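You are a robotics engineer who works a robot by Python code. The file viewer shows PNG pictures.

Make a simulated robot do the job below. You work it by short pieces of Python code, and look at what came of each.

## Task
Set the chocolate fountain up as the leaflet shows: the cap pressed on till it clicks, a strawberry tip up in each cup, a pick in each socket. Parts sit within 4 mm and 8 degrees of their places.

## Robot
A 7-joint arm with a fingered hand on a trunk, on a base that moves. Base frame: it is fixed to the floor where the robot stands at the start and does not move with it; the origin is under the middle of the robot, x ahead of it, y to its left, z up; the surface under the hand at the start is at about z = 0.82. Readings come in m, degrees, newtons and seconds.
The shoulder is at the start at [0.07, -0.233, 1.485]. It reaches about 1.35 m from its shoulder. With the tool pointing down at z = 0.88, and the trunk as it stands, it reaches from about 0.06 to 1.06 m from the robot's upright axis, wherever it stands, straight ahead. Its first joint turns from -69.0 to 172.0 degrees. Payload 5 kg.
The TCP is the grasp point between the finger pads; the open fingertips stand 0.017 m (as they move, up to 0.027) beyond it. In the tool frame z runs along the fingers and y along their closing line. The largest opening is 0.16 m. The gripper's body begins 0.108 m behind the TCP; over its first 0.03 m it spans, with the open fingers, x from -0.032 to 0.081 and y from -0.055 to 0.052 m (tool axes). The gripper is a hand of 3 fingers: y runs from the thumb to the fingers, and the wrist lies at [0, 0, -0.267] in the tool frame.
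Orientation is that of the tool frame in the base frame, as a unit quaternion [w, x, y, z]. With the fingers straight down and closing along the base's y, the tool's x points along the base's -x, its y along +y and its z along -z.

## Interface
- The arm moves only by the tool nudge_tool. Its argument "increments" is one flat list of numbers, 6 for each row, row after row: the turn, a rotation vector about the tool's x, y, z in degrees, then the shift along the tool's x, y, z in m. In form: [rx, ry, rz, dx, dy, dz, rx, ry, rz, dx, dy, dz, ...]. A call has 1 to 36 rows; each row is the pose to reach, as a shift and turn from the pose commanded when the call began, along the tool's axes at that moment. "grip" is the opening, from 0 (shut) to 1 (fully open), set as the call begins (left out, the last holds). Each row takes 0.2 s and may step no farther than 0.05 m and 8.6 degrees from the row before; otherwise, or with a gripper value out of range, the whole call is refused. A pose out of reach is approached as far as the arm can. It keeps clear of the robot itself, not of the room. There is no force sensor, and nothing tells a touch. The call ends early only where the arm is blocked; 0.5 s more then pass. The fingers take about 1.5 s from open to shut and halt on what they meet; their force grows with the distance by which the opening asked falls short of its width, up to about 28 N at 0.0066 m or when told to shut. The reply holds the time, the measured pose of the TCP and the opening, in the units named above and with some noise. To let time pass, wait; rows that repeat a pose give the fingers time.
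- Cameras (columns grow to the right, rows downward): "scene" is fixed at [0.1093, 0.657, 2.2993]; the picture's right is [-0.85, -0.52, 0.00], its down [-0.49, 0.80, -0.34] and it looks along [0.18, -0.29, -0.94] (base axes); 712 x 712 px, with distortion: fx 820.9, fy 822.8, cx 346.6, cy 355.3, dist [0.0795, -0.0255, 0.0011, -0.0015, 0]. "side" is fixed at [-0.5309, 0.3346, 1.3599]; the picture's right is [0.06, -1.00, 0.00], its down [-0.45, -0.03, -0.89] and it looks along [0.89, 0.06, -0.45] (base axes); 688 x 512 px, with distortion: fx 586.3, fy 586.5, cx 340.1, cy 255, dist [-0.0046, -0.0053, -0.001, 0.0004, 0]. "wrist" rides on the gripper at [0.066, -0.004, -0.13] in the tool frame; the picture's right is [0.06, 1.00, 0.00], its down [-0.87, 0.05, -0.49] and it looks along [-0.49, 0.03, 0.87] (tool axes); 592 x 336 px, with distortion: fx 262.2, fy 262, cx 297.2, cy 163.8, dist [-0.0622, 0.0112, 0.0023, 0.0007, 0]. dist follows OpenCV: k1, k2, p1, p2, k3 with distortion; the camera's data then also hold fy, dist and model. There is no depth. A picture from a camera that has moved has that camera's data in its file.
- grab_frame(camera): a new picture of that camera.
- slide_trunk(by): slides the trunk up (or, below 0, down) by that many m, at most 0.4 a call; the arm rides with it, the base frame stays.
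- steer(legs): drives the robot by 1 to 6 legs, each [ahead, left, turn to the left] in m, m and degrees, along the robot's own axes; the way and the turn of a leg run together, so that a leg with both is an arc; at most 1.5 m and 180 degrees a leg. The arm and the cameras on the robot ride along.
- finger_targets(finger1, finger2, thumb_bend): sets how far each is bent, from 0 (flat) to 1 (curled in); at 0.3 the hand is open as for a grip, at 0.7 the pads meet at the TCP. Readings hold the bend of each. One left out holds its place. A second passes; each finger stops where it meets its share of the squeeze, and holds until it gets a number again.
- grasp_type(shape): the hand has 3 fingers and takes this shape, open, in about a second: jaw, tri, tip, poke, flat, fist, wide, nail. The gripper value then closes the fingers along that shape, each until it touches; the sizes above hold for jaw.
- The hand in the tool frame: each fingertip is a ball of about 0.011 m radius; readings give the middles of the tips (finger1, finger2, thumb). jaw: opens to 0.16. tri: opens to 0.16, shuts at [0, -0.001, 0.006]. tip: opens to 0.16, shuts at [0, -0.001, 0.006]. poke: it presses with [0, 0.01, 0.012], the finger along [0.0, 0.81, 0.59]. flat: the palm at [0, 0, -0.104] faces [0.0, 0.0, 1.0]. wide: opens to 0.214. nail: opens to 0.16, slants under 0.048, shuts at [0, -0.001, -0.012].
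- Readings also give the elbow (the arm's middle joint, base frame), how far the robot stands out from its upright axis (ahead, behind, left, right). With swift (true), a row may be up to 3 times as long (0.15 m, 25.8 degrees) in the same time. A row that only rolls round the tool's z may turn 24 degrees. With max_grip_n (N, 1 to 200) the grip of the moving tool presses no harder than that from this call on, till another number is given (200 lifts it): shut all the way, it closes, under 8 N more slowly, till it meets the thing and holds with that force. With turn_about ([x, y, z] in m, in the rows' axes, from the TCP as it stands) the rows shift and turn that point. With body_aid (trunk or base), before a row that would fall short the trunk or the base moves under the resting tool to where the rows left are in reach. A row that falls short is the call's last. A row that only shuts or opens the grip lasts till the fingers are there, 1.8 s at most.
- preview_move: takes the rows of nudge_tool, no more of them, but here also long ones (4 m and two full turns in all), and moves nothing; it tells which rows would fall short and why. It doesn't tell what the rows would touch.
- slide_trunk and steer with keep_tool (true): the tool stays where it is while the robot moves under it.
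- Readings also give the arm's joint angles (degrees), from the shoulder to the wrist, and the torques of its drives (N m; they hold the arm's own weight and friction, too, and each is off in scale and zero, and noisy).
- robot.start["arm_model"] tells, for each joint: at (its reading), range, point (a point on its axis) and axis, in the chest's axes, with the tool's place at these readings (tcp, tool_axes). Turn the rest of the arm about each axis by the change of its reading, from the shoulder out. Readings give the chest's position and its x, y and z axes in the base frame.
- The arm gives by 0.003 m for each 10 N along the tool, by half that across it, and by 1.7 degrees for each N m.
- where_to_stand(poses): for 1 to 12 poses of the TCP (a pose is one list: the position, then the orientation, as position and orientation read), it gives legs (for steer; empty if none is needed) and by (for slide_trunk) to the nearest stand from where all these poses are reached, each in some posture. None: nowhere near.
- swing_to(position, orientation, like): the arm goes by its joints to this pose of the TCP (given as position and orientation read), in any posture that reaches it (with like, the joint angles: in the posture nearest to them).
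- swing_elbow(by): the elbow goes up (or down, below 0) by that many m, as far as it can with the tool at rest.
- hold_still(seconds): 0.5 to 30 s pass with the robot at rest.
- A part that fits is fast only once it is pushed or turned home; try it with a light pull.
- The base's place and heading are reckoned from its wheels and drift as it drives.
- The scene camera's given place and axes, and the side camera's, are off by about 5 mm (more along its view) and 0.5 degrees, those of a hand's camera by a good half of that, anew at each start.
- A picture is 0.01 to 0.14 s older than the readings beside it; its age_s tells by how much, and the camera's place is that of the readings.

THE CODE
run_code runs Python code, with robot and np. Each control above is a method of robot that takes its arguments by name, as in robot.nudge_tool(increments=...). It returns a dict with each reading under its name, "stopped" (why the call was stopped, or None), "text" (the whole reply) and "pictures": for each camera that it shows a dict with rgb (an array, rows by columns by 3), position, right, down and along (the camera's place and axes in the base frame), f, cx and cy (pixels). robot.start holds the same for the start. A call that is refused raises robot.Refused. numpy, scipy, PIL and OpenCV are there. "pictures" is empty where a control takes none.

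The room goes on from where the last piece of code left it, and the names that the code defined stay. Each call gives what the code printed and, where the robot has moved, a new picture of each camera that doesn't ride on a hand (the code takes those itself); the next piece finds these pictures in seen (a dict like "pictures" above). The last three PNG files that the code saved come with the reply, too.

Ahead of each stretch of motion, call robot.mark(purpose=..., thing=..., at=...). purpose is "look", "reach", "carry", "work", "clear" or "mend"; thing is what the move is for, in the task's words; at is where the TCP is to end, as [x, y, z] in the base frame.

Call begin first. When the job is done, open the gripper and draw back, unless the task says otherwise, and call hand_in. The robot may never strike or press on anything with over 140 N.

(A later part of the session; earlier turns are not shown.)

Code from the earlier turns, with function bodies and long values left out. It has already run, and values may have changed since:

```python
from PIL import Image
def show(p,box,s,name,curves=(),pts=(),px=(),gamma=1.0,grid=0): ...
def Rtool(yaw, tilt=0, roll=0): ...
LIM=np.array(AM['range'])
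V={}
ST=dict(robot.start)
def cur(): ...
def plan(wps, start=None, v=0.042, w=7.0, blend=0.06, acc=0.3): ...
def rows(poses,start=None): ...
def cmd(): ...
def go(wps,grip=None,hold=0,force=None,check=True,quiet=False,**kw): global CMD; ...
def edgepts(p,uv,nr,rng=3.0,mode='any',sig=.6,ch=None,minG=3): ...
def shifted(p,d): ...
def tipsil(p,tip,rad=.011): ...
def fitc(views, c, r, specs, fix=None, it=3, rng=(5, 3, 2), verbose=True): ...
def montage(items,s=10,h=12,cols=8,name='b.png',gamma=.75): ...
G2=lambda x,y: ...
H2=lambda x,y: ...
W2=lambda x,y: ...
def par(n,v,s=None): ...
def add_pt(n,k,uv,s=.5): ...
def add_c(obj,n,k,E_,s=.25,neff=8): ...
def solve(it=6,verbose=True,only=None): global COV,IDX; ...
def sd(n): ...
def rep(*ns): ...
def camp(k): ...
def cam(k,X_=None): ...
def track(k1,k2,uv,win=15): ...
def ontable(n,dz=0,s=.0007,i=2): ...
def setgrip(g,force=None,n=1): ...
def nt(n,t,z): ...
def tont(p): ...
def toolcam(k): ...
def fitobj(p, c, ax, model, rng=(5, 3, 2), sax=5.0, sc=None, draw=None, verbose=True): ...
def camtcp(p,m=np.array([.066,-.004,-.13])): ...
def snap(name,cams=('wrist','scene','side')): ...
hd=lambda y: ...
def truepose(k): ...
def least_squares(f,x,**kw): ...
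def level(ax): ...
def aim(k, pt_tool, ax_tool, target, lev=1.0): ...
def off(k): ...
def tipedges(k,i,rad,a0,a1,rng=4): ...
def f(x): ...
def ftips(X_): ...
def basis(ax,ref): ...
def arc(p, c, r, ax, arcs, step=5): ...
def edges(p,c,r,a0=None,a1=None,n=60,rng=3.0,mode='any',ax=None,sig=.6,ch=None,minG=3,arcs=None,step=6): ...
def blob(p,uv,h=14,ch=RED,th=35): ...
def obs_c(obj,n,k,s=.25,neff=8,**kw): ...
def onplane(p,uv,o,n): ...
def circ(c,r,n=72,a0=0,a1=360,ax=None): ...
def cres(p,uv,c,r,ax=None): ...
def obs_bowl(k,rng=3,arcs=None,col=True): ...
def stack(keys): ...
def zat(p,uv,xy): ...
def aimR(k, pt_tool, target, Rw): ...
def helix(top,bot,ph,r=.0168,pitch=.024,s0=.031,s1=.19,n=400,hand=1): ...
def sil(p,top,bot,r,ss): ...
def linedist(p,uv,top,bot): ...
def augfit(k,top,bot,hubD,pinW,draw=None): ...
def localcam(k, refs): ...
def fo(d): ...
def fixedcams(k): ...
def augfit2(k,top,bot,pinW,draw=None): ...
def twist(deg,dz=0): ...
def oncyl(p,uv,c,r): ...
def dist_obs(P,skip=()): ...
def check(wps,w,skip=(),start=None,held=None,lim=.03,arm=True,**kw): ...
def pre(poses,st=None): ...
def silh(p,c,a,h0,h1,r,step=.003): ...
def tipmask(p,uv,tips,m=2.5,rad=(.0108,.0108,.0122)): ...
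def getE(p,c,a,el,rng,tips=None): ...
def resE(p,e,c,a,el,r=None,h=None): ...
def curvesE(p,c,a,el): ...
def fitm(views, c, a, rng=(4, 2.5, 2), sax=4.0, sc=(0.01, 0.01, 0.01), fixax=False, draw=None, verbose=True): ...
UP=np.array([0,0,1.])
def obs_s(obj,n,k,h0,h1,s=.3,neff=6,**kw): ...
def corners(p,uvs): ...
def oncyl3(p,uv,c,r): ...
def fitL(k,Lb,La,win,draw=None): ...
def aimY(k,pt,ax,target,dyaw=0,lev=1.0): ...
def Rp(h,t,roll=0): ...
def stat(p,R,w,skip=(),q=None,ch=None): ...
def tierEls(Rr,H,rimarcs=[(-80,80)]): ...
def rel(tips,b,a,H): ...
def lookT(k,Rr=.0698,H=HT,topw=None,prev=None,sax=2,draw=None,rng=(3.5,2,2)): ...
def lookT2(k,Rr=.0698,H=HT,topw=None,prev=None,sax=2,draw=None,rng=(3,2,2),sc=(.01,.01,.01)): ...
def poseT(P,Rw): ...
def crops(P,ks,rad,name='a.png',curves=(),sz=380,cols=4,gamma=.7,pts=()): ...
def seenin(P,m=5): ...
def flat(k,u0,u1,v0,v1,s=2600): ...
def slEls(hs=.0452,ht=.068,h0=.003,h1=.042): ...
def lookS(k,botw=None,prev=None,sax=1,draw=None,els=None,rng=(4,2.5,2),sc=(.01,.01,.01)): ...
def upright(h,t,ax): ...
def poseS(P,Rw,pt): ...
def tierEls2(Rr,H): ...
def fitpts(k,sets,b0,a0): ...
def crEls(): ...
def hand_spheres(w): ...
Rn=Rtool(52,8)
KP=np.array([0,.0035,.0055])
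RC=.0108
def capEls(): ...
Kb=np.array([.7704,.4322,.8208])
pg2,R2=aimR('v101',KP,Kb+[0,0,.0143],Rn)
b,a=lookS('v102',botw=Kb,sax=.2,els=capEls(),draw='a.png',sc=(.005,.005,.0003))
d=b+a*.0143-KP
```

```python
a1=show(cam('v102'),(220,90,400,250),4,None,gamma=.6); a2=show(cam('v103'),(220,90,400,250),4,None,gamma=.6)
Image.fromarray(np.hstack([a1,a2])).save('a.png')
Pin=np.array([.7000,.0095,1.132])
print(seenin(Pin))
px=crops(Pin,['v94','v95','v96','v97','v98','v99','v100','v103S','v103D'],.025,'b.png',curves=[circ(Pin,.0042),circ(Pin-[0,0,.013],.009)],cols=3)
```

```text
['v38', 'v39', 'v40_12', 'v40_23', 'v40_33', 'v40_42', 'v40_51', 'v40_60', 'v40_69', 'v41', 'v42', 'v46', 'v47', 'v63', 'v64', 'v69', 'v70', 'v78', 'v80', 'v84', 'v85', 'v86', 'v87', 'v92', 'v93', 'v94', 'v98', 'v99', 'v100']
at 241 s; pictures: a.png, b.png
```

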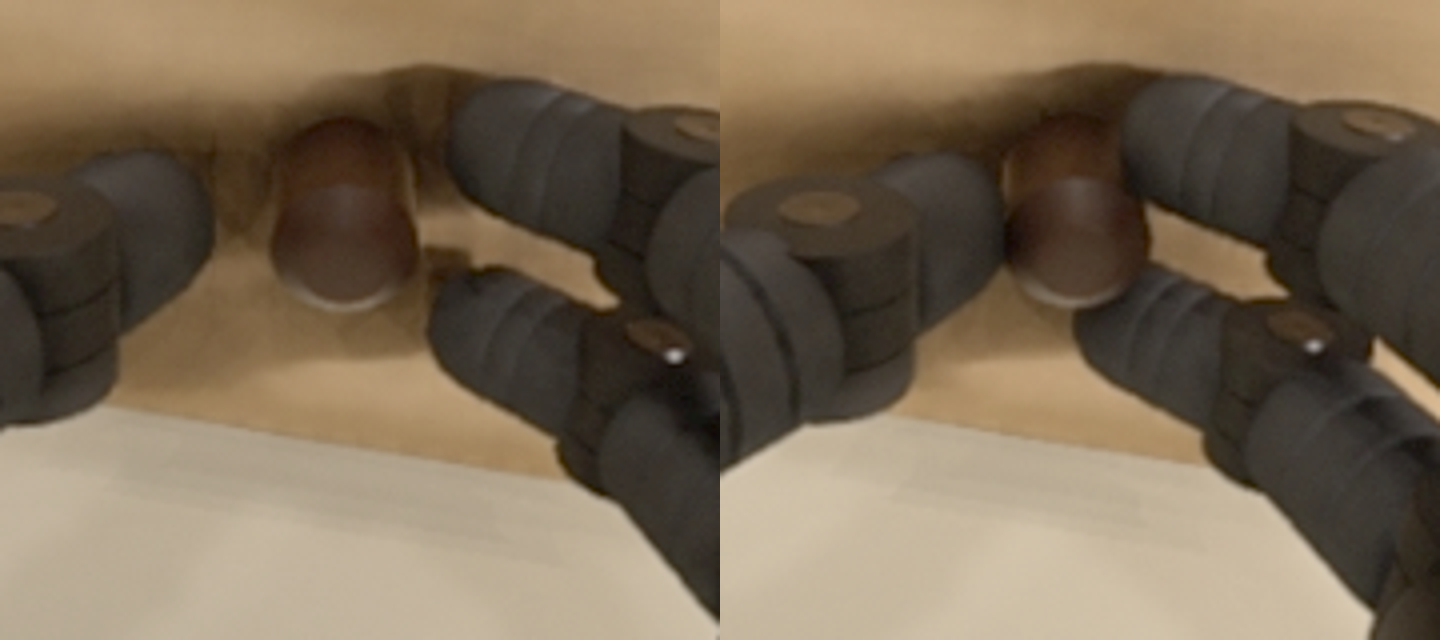

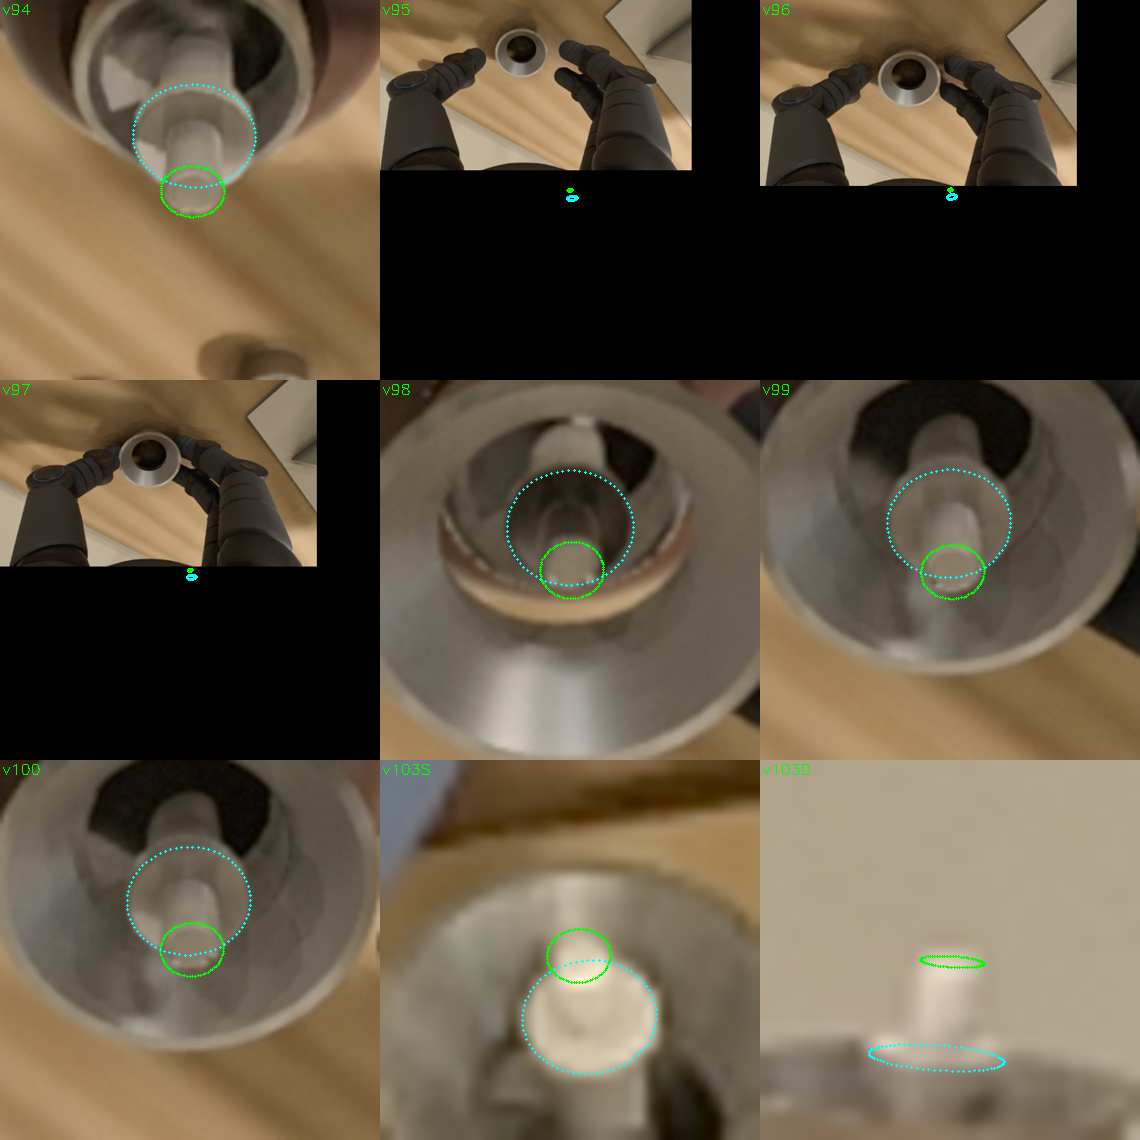

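```python
bC=np.array([.0037,.006,.020]); aC=np.array([-.14,0,-.99]); aC/=np.linalg.norm(aC)
for h in (52,65,78,90):
    for z in (1.119,1.16):
        Rw=upright(h,8,aC); P=poseS([.7,.0095,z],Rw,bC)
        print(h,z,stat(P[0],P[1],.012,skip=('cap',)))
p0,R0=cmd()
Rw=upright(78,8,aC); PA=poseS([.7,.0095,1.160],Rw,bC)
wps=[(p0+[0,0,.04],R0),(np.array([.745,.33,1.06]),Rtool(62,8)),(PA[0]+[.008,.07,.008],Rw),PA]
_=check(wps,.012,skip=('cap',),held=[(bC,.011)])
```

```text
52 1.119 ('e0.000 m4 j5', array([ 110.,   80., -111.,  117.,  -80.,   -2.,   30.]), [('auger', -4, 'tip'), ('stack', 6, 'tip')])
52 1.16 ('e0.000 m1 j5', array([ 118.,   80., -115.,  117.,  -83.,    1.,   31.]), [('auger', 28, 'tip')])
65 1.119 ('e0.000 m4 j5', array([ 109.,   80., -110.,  116.,  -80.,   -0.,   16.]), [('auger', -4, 'tip'), ('stack', 6, 'tip')])
65 1.16 ('e0.000 m2 j5', array([ 117.,   80., -114.,  116.,  -82.,    3.,   17.]), [('auger', 28, 'tip')])
78 1.119 ('e0.000 m5 j5', array([ 108.,   80., -110.,  115.,  -79.,    2.,    2.]), [('auger', -4, 'tip'), ('stack', 6, 'tip')])
78 1.16 ('e0.000 m2 j5', array([ 117.,   80., -114.,  115.,  -82.,    5.,    3.]), [('auger', 28, 'tip')])
90 1.119 ('e0.000 m5 j5', array([ 109.,   80., -110.,  114.,  -79.,    4.,  -11.]), [('auger', -4, 'tip'), ('stack', 6, 'tip')])
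90 1.16 ('e0.000 m2 j5', array([ 117.,   80., -115.,  114.,  -82.,    6.,  -10.]), [('auger', 28, 'tip')])
18 rows; near: [('auger', 15, 'held', 17), ('wall', 13, 'box', 0), ('table', -8, 'held', 0)] joint margin 2 j5 row 17 [ 116.   80. -113.  115.  -82.    5.    3.]
at 241 s; pictures: none, as the robot has not moved
```

```python
st=cmd(); poses=plan(wps,start=st)
print(robot.preview_move(increments=rows(poses,st))['text'][:600])
ch=(np.array(ST['chest position'])+[0,0,.06],np.array(ST['chest axes']).T)
for z in (1.119,1.16):
    P=poseS([.7,.0095,z],Rw,bC); print(z,stat(P[0],P[1],.012,skip=('cap',),ch=ch))
for k in ['v92','v93','v94','v98','v99','v100']:
    print(k,V[k]['tcp'][0],V[k]['tcp'][1].apply([0,0,1]),V[k]['st']['joint angles'],V[k]['st']['chest position'],(off(k)*1000).round(1))
print(LIM)
```

```text
every row is in reach
fingertips at the last pose, as now bent (base frame): [[0.683, -0.001, 1.173], [0.693, 0.028, 1.177], [0.721, 0.006, 1.176]]
1.119 ('e0.000 m9 j5', array([  97.,   80., -104.,  114.,  -75.,   -2.,    0.]), [('auger', -4, 'tip'), ('stack', 6, 'tip')])
1.16 ('e0.000 m6 j5', array([ 105.,   80., -108.,  115.,  -78.,    0.,    1.]), [('auger', 28, 'tip')])
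v92 [0.7011 0.0103 1.1092] [ 0.0201 -0.0177 -0.9996] [112.0, 73.5, -118.4, 114.0, -82.0, 1.0, -0.3] [-0.1095, -0.0436, 1.4844] [-0.9  0.6  2.1]
v93 [0.7013 0.0107 1.0809] [ 0.0184 -0.0185 -0.9997] [109.2, 73.3, -118.7, 113.4, -79.5, -0.7, -0.6] [-0.1092, -0.0435, 1.4844] [-0.7  0.7  1.9]
v94 [0.7013 0.0108 1.0811] [ 0.02   -0.0166 -0.9997] [109.3, 73.3, -118.7, 113.4, -79.5, -0.7, -0.7] [-0.1093, -0.0435, 1.4844] [-0.8  0.8  2.1]
v98 [0.7025 0.0109 1.1248] [-0.007  -0.0085 -0.9999] [114.6, 73.5, -119.2, 113.2, -82.9, 4.0, 3.7] [-0.109, -0.0433, 1.4825] [-1.   0.2  1.6]
v99 [0.7024 0.0123 1.1025] [-0.0186  0.0049 -0.9998] [112.3, 73.8, -119.4, 112.5, -80.3, 3.3, 2.9] [-0.109, -0.0437, 1.4826] [-1.   0.6  2.2]
v100 [0.7023 0.0122 1.1025] [-0.0185  0.005  -0.9998] [112.3, 73.8, -119.4, 112.6, -80.3, 3.3, 2.9] [-0.109, -0.0438, 1.4826] [-1.1  0.5  2.1]
[[ -66.  170.]
 [ -23.  147.]
 [-147.  147.]
 [   2.  144.]
 [ -84.   84.]
 [-115.  115.]
 [-172.  172.]]
at 241 s; pictures: scene, side
```

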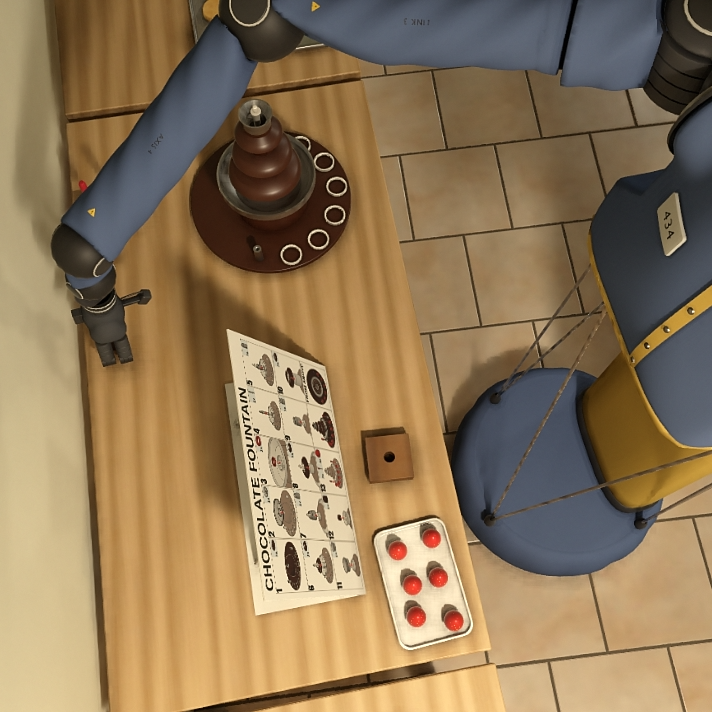

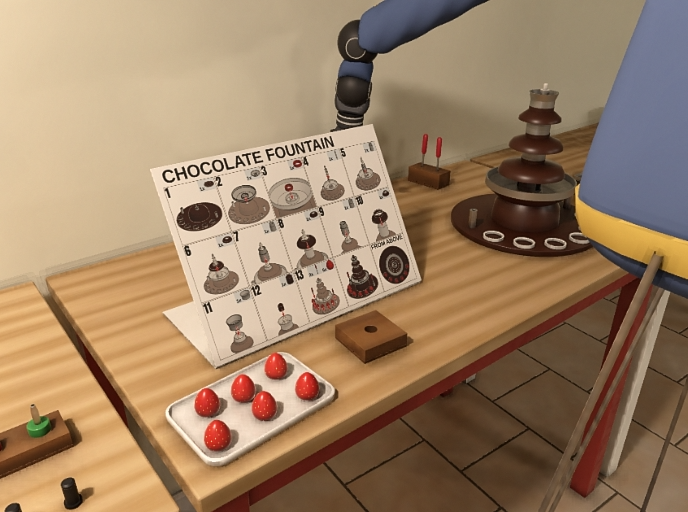

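```python
robot.mark(purpose='carry',thing='cap',at=list(map(float,PA[0])))
go(wps)
snap('v104')
print(ST['fingertips'],off('v104')*1000)
tp,R=truepose('v104'); B=tp+R.apply(bC); A=R.apply(aC); print(B,A)
cv=[circ(Pin,.0042),circ(Pin-[0,0,.013],.009),circ(B,RC),circ(B+A*.019,RC)]
px=crops((Pin+B)/2,['v104','v104S','v104D'],.04,'a.png',curves=cv,cols=3,sz=560)
px=crops((Pin+B)/2,['v104','v104S','v104D'],.04,'b.png',cols=3,sz=560)
```

```text
t 245.6 pos [0.7064, 0.0092, 1.1814] q [0.052, -0.626, 0.777, 0.043] w 0.0119 stopped None 
   joints [119.7, 79.4, -116.7, 116.1, -82.2, 4.9, 3.8] chest z 1.4884 tips [[0.0146, 0.0197, 0.0052], [-0.0149, 0.0156, 0.0062], [-0.0003, -0.0139, 0.0039]]
   rows 18 err mm [-1.2  0.4  2.1] deg [-0.28  0.16 -0.28]
[[0.0146, 0.0197, 0.0052], [-0.0149, 0.0156, 0.0062], [-0.0003, -0.0139, 0.0039]] [-1.2181  0.9824  2.4667]
[0.7003 0.0101 1.1615] [0.0019 0.0044 1.    ]
at 246 s; pictures: scene, side, a.png, b.png
```

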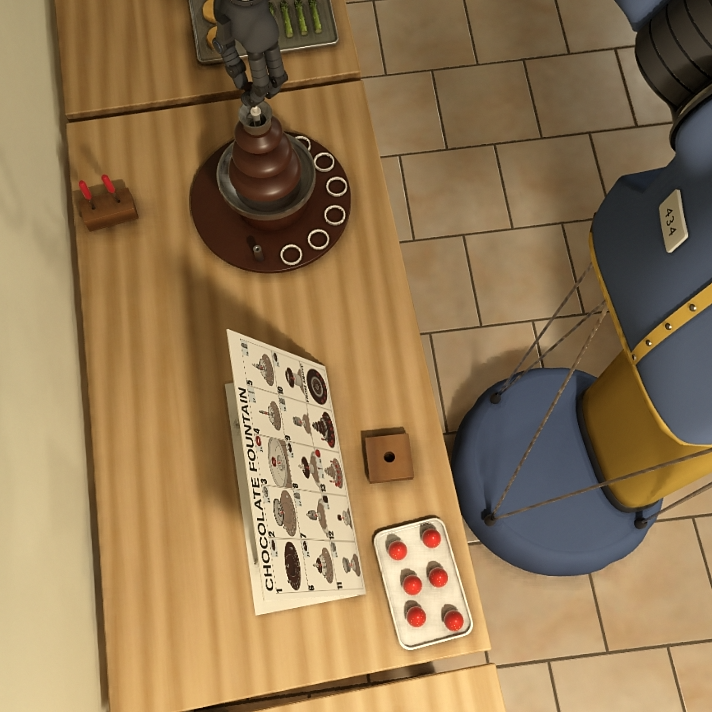

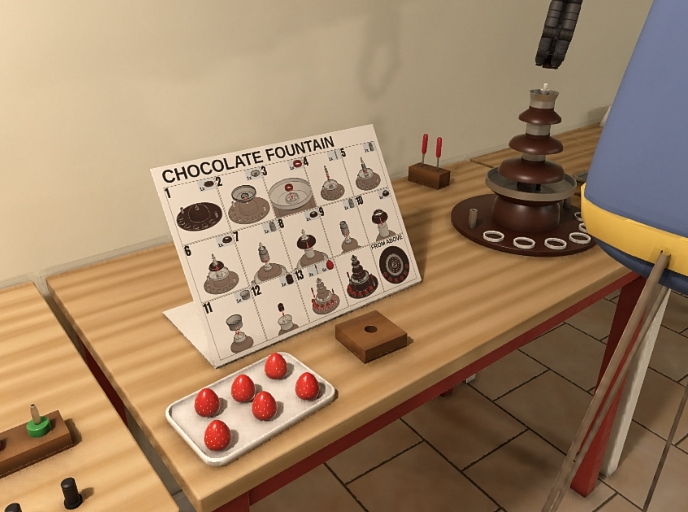

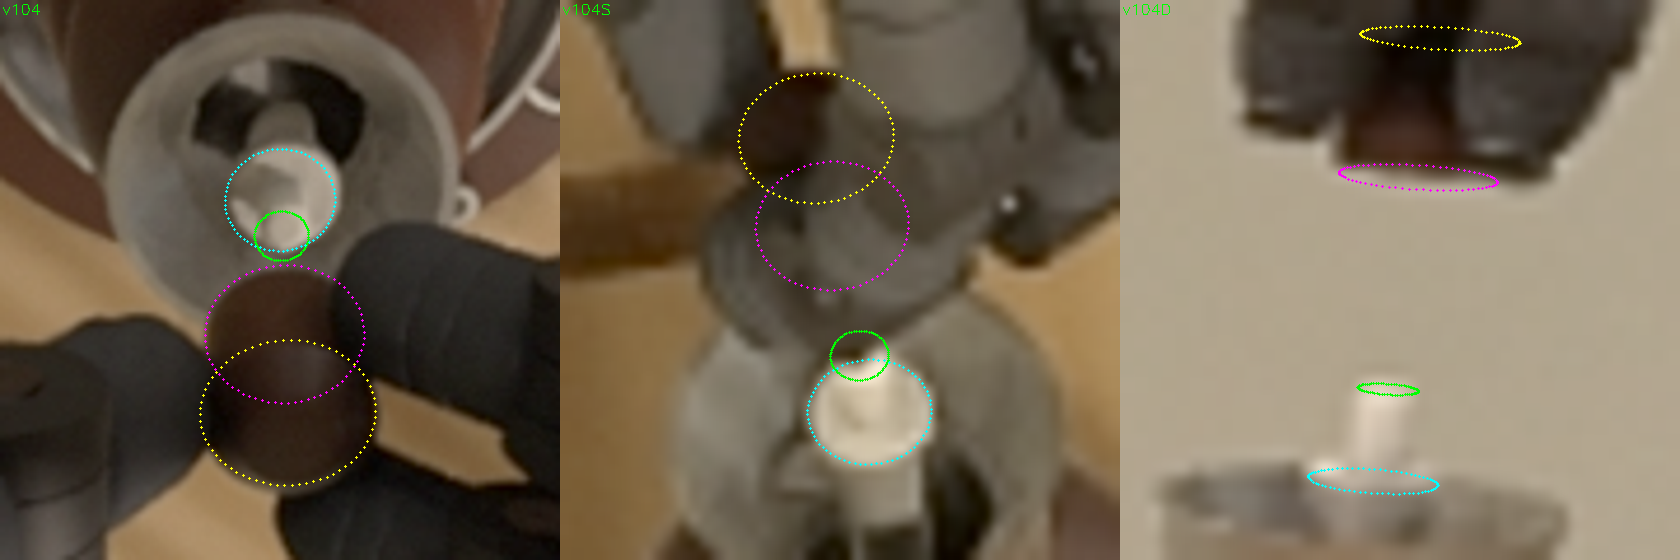

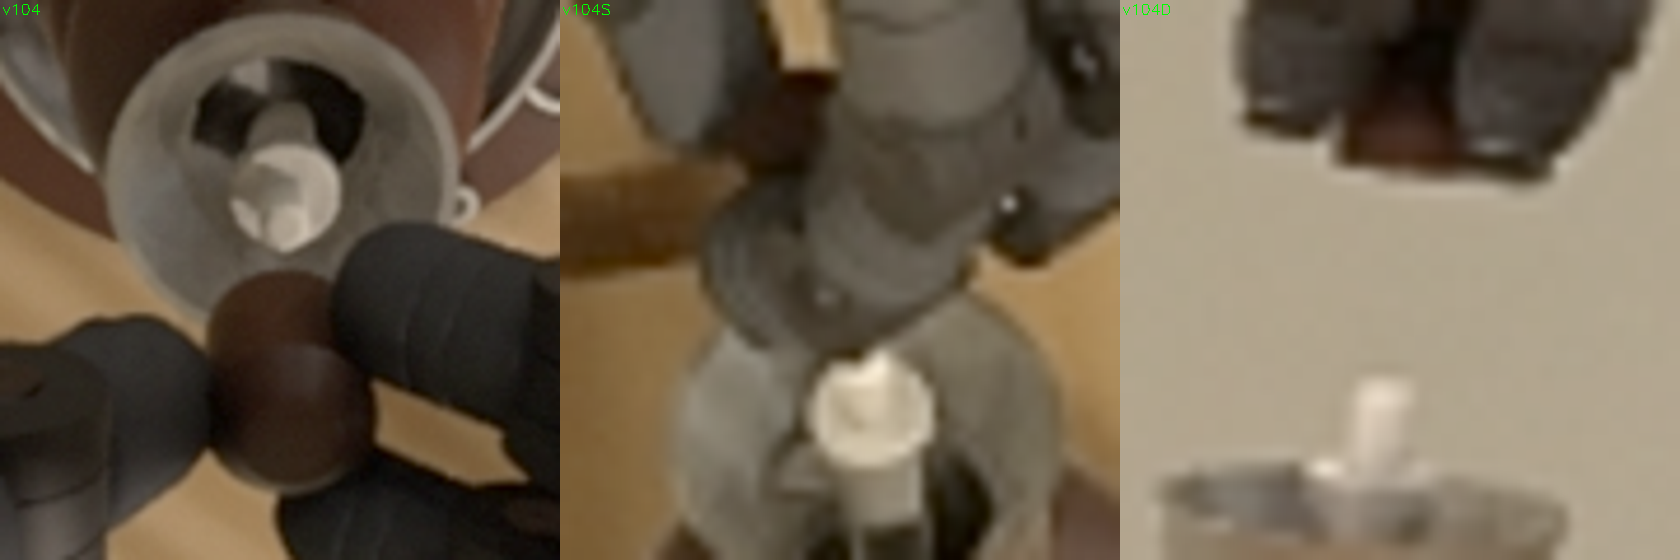

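```python
bC2,aC2=lookS('v104',prev=(bC,aC),els=capEls(),draw='a.png',sax=2,sc=(.003,.003,.001),rng=(2.5,2,1.5))
flEls=[('c',0,.0093,dict(arcs=[(0,359)],minG=2,step=10,rng=2))]
for k in ['v94','v99','v100','v104']:
    c,a=fitm([(cam(k),flEls,None,1)],np.array([.7,.0095,1.119]),UP,fixax=True,sc=(.01,.01,.0002),rng=(2.5,2,1.5),draw='b.png')
crE=[('c',0,.0297,dict(arcs=[(0,359)],minG=2,step=6,rng=2))]
c2,a2=fitm([(cam('v104'),crE,np.array([tp+R.apply(t) for t in ST['fingertips']]) if 0 else None,1)],np.array([.7,.0095,1.114]),UP,fixax=True,sc=(.01,.01,.0002),rng=(2.5,2,1.5))
```

```text
bottom [0.0038 0.006  0.0181] axis [-0.1305  0.0055 -0.9914] n [[0, 10, 6]] mad 0.09 sd [0.55 0.21 1.36 0.79 1.15]
   ('h', array([11.4, 14.3, 14.5]), 'r', array([18.4, 19.5, 20.1])) off [-1.2  1.   2.5] 
   bottom world [0.7003 0.0098 1.1634] axis [-0.0055 -0.0038  1.    ]
bottom [0.6999 0.0099 1.119 ] axis [ 0. -0.  1.] n [[24]] mad 0.44 sd [0.15 0.25 0.21 0.01 0.01]
bottom [0.6999 0.0089 1.119 ] axis [ 0. -0.  1.] n [[25]] mad 0.37 sd [0.12 0.23 0.2  0.01 0.01]
bottom [0.7    0.0089 1.119 ] axis [-0. -0.  1.] n [[23]] mad 0.41 sd [0.14 0.23 0.2  0.01 0.01]
bottom [0.6989 0.009  1.1189] axis [0. 0. 1.] n [[35]] mad 0.37 sd [0.2  0.21 0.23 0.01 0.01]
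bottom [0.6996 0.0102 1.1139] axis [ 0. -0.  1.] n [[41]] mad 0.10 sd [0.11 0.11 0.23 0.01 0.01]
at 246 s; pictures: a.png, b.png
```

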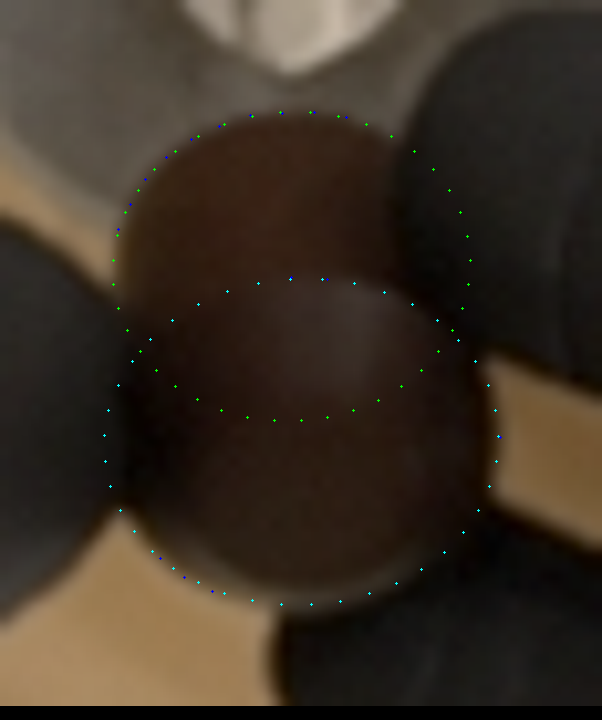

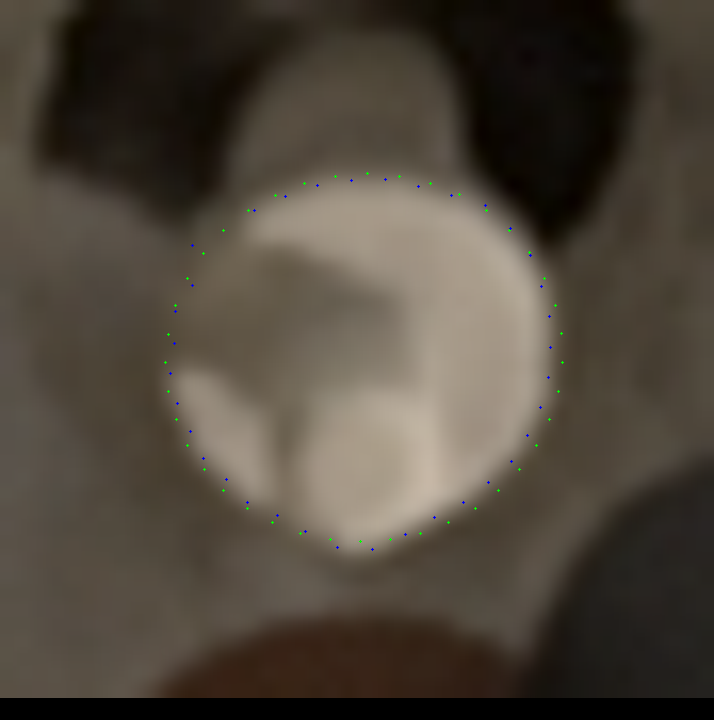

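```python
bC=np.array([.0036,.006,.019]); PinXY=np.array([.6992,.0092])
P1=aim('v104',bC,aC,[*PinXY,1.138],lev=0); P2=aim('v104',bC,aC,[*PinXY,1.1245],lev=0)
robot.mark(purpose='carry',thing='cap',at=list(map(float,P2[0])))
go([(P1[0],P1[1],None,.004),(P2[0],P2[1],.005)])
snap('v105')
print(ST['fingertips'],off('v105')*1000,ST.get('joint torques'), [k for k in ST])
tp,R=truepose('v105'); B=tp+R.apply(bC); A=R.apply(aC); print(B,A)
Pin=np.r_[PinXY,1.132]
cv=[circ(Pin-[0,0,.013],.009),circ(B,RC),circ(B+A*.019,RC)]
px=crops(B,['v105','v105S','v105D'],.04,'a.png',curves=cv,cols=3,sz=560)
px=crops(B,['v105','v105S','v105D'],.04,'b.png',cols=3,sz=560)
```

```text
t 247.2 pos [0.7047, 0.0076, 1.1438] q [0.052, -0.626, 0.777, 0.043] w 0.0119 stopped None 
   joints [116.0, 79.8, -117.4, 116.1, -78.7, 2.4, 3.3] chest z 1.4884 tips [[0.0146, 0.0197, 0.0052], [-0.0149, 0.0156, 0.0062], [-0.0003, -0.0139, 0.0039]]
   rows 6 err mm [-1.8 -0.3  2.5] deg [-0.28  0.16 -0.28]
[[0.0146, 0.0197, 0.0052], [-0.0149, 0.0156, 0.0062], [-0.0003, -0.0139, 0.0039]] [-1.2645  0.9501  2.0187] [30.52, -18.61, 17.14, -1.01, 0.74, -0.2, 0.0] ['stopped', 'text', 'time', 'position', 'orientation', 'width', 'shape', 'bend', 'fingertips', 'joint angles', 'joint torques', 'elbow', 'trunk travel left (down, up)', 'robot x, y, heading', 'stands out', 'chest position', 'chest axes', 'pictures', 'arm_model', "joints allow a turn about the tool's z of"]
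[0.6991 0.0092 1.1241] [0.0027 0.004  1.    ]
at 247 s; pictures: scene, side, a.png, b.png
```

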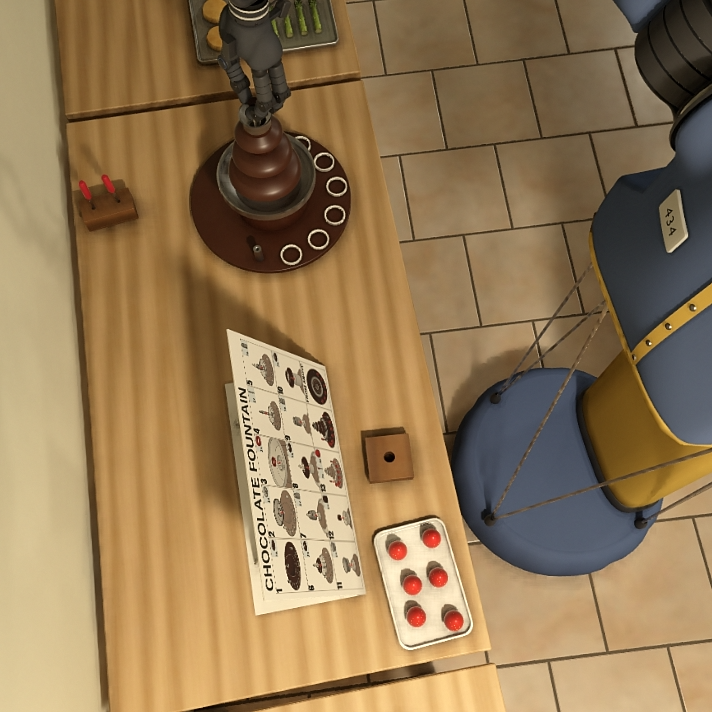

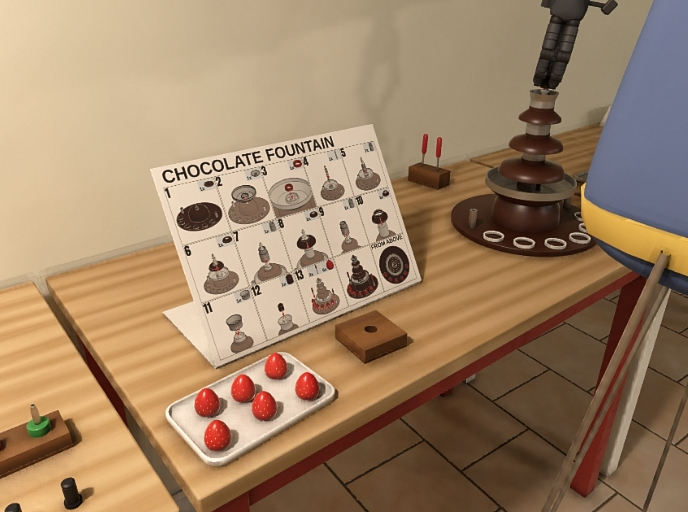

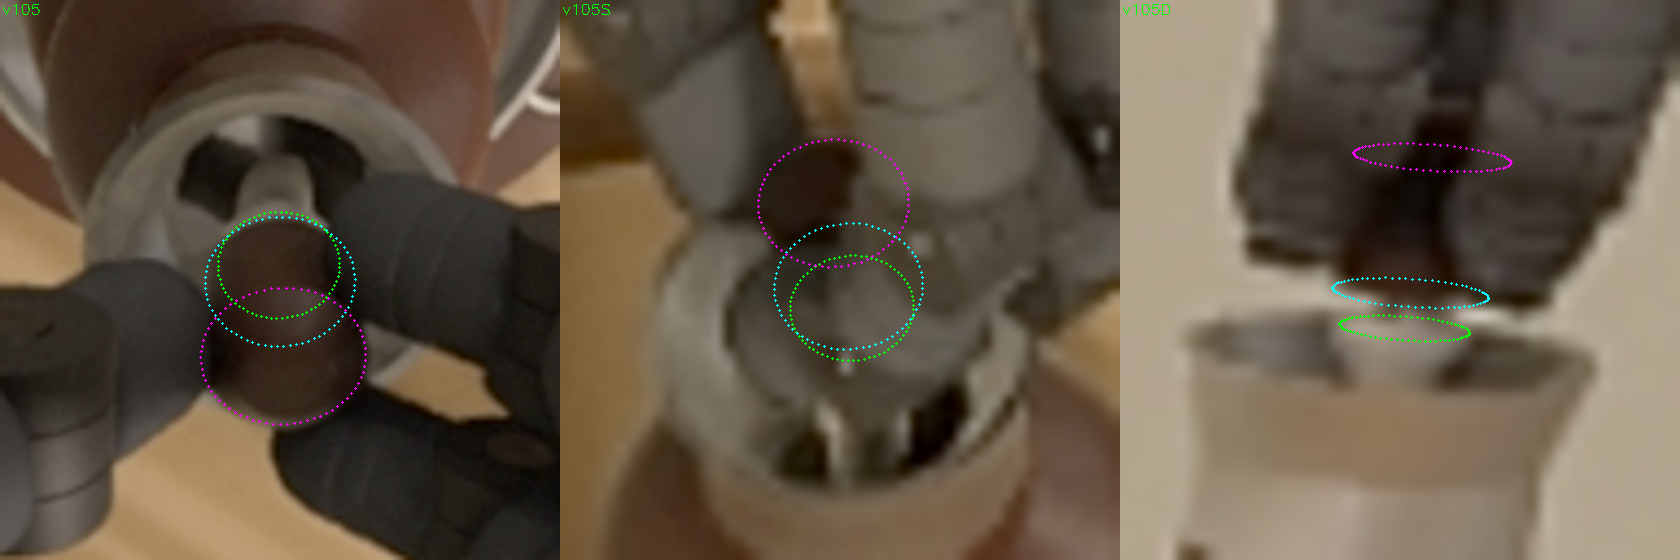

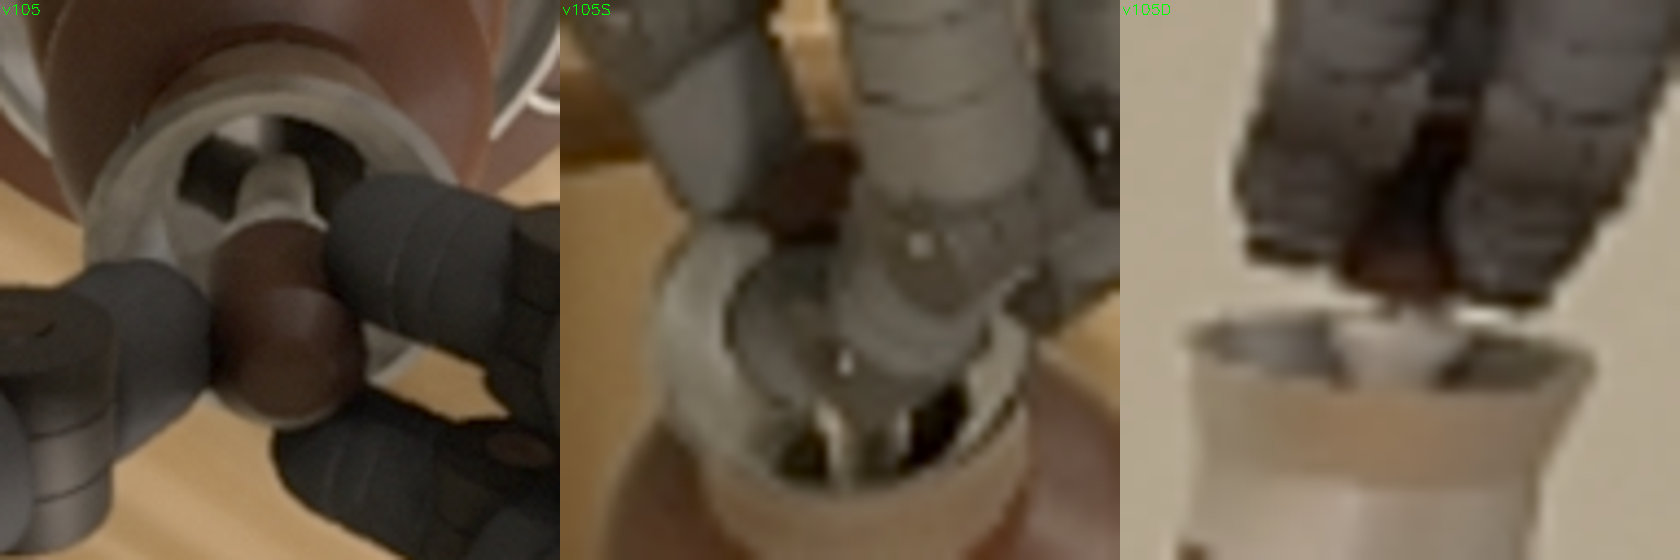

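```python
P3=aim('v105',bC,aC,[*PinXY,1.1145],lev=0)
robot.mark(purpose='work',thing='cap',at=list(map(float,P3[0])))
go([(P3[0],P3[1],.002)],grip=0,force=26)
snap('v106')
def capshow(k):
    print(ST['fingertips'],off(k)*1000,ST.get('joint torques'))
    tp,R=truepose(k); B=tp+R.apply(bC); A=R.apply(aC); print(B,A)
    cv=[circ(Pin-[0,0,.013],.009),circ(B,RC),circ(B+A*.019,RC)]
    px=crops(np.r_[PinXY,1.124],[k,k+'S',k+'D'],.04,'a.png',curves=cv,cols=3,sz=560)
    px=crops(np.r_[PinXY,1.124],[k,k+'S',k+'D'],.04,'b.png',cols=3,sz=560)
capshow('v106')
lookS('v106',prev=(bC,aC),els=capEls(),sax=2,sc=(.003,.003,.003),rng=(2.5,2,1.5))
```

```text
t 248.5 pos [0.7055, 0.0083, 1.1374] q [0.052, -0.626, 0.777, 0.043] w 0.0112 stopped None 
   joints [118.7, 79.4, -121.1, 115.8, -77.5, 2.7, 3.3] chest z 1.484 tips [[0.0155, 0.0203, 0.0049], [-0.015, 0.0132, 0.0051], [0.0004, -0.012, 0.0038]]
   rows 5 err mm [-1.1  0.4  5.6] deg [-0.28  0.16 -0.28]
[[0.0155, 0.0203, 0.0049], [-0.015, 0.0132, 0.0051], [0.0004, -0.012, 0.0038]] [-0.809   0.7869  6.336 ] [22.38, -19.64, 13.65, 0.53, 0.13, -0.37, -0.15]
[0.6996 0.009  1.1188] [0.0035 0.0044 1.    ]
bottom [0.0039 0.0067 0.016 ] axis [-0.1256  0.0194 -0.9919] n [[1, 9, 8]] mad 0.08 sd [0.64 0.28 1.63 0.74 1.23]
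   ('h', array([ 9.8, 13.3, 12.1]), 'r', array([18.6, 18.5, 19.1])) off [-0.8  0.8  6.3] 
   bottom world [0.6988 0.0085 1.1218] axis [-0.0185 -0.0057  0.9998]
at 249 s; pictures: scene, side, a.png, b.png
```

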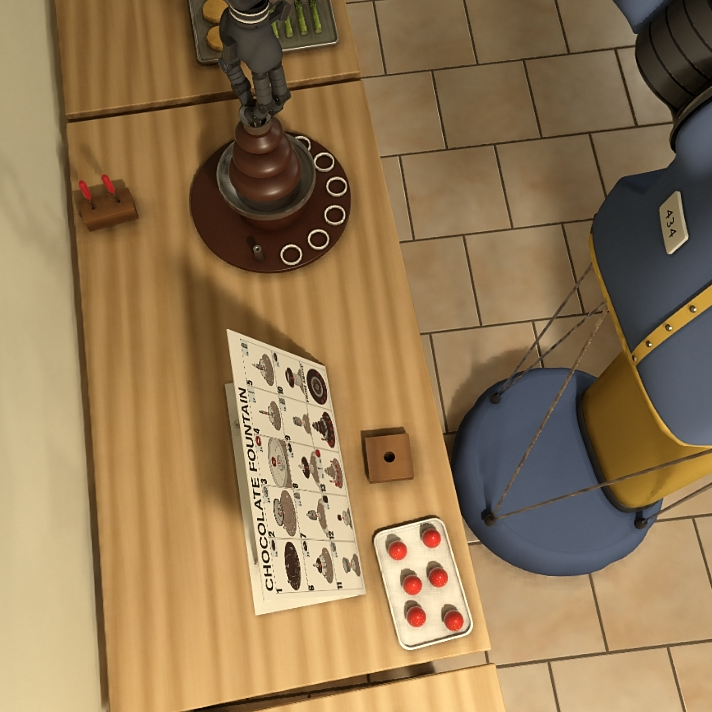

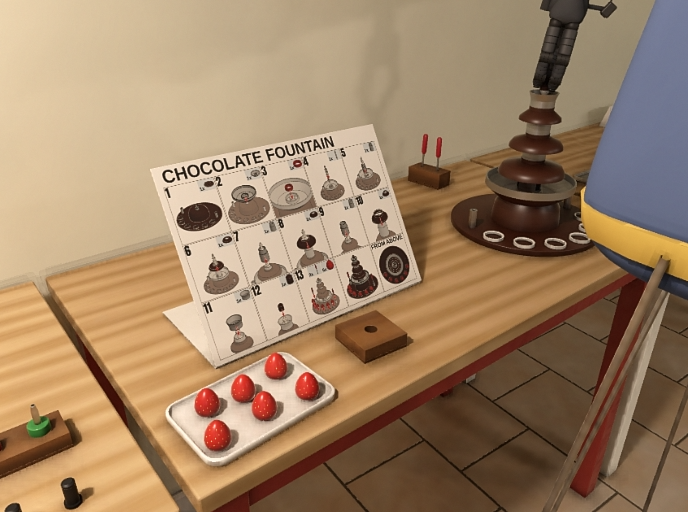

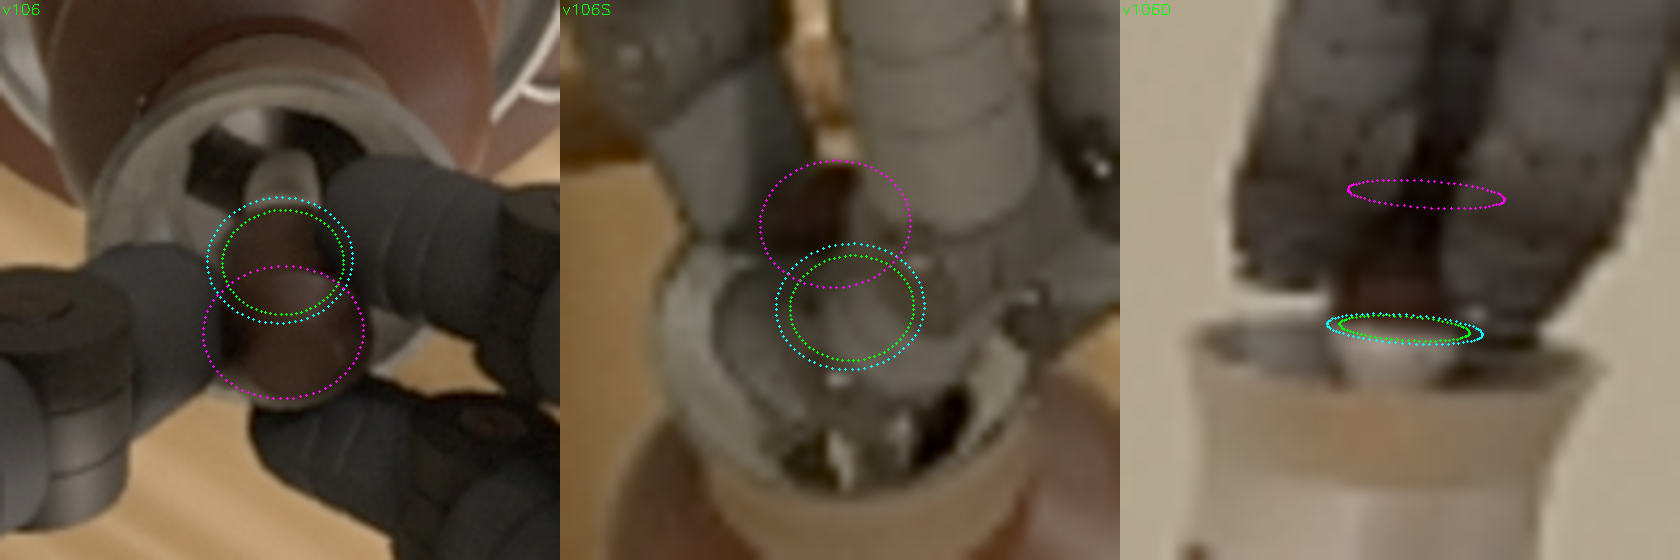

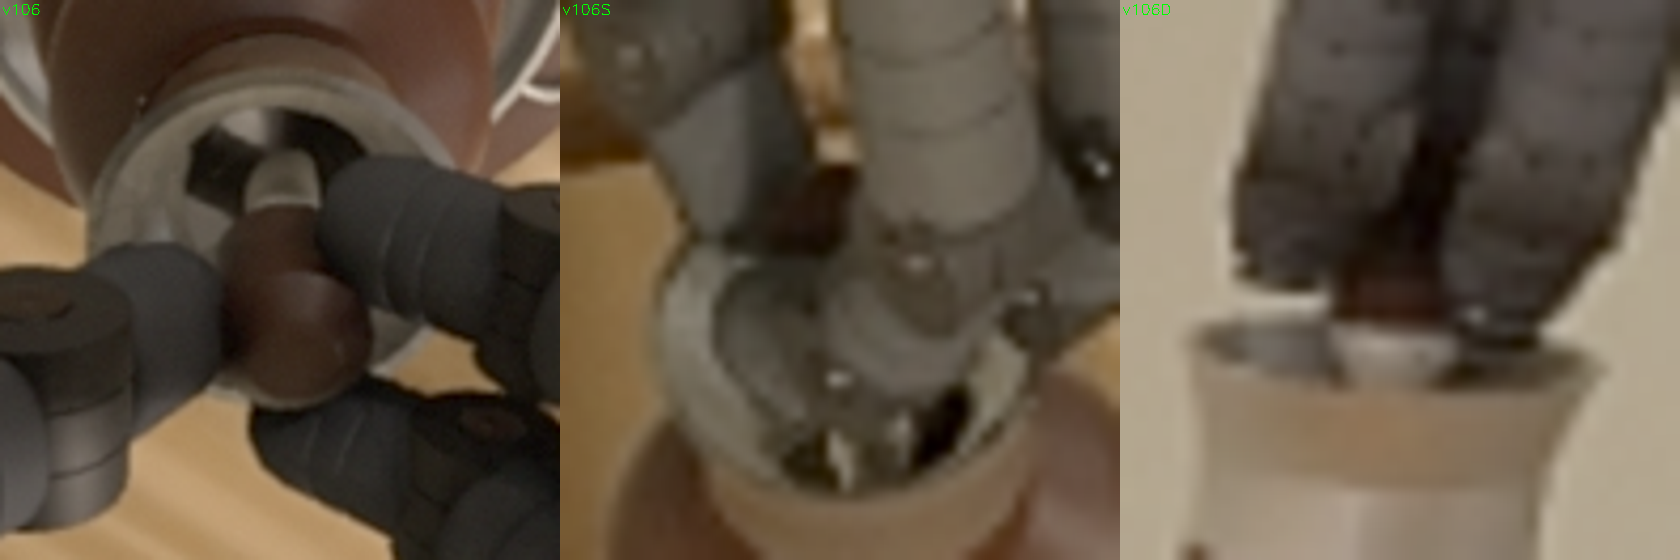

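```python
P4=(P3[0]-[0,0,.004],P3[1])
robot.mark(purpose='work',thing='cap',at=list(map(float,P4[0])))
go([(P4[0],P4[1],.002)])
snap('v107')
capshow('v107')
lookS('v107',prev=(bC,aC),els=capEls(),sax=2,sc=(.003,.003,.003),rng=(2.5,2,1.5))
ims=[show(cam(k),(530,70,560,105),16,None,gamma=.7) for k in ['v104D','v105D','v106D','v107D']]
Image.fromarray(np.hstack(ims)).save('c.png')
```

```text
t 249.3 pos [0.7053, 0.009, 1.1373] q [0.052, -0.626, 0.777, 0.043] w 0.0113 stopped None 
   joints [118.5, 79.4, -121.1, 115.7, -77.4, 2.7, 3.1] chest z 1.4846 tips [[0.0155, 0.0203, 0.0049], [-0.015, 0.0132, 0.0051], [-0.0005, -0.0121, 0.0033]]
   rows 2 err mm [-1.3  1.1  9.5] deg [-0.28  0.16 -0.28]
[[0.0155, 0.0203, 0.0049], [-0.015, 0.0132, 0.0051], [-0.0005, -0.0121, 0.0033]] [-1.6595  1.5301  9.6572] [18.35, -18.56, 10.79, 0.65, -0.3, -0.04, 0.0]
[0.6988 0.0098 1.1181] [0.0028 0.0036 1.    ]
bottom [0.0042 0.0068 0.0147] axis [-0.1338  0.009  -0.991 ] n [[2, 9, 7]] mad 0.06 sd [0.62 0.26 1.62 0.74 1.16]
   ('h', array([ 8.3, 12.1, 11.7]), 'r', array([18.4, 18.8, 19.2])) off [-1.7  1.5  9.7] 
   bottom world [0.6978 0.0088 1.1223] axis [-0.0073 -0.0006  1.    ]
at 249 s; pictures: scene, side, a.png, b.png, c.png
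```

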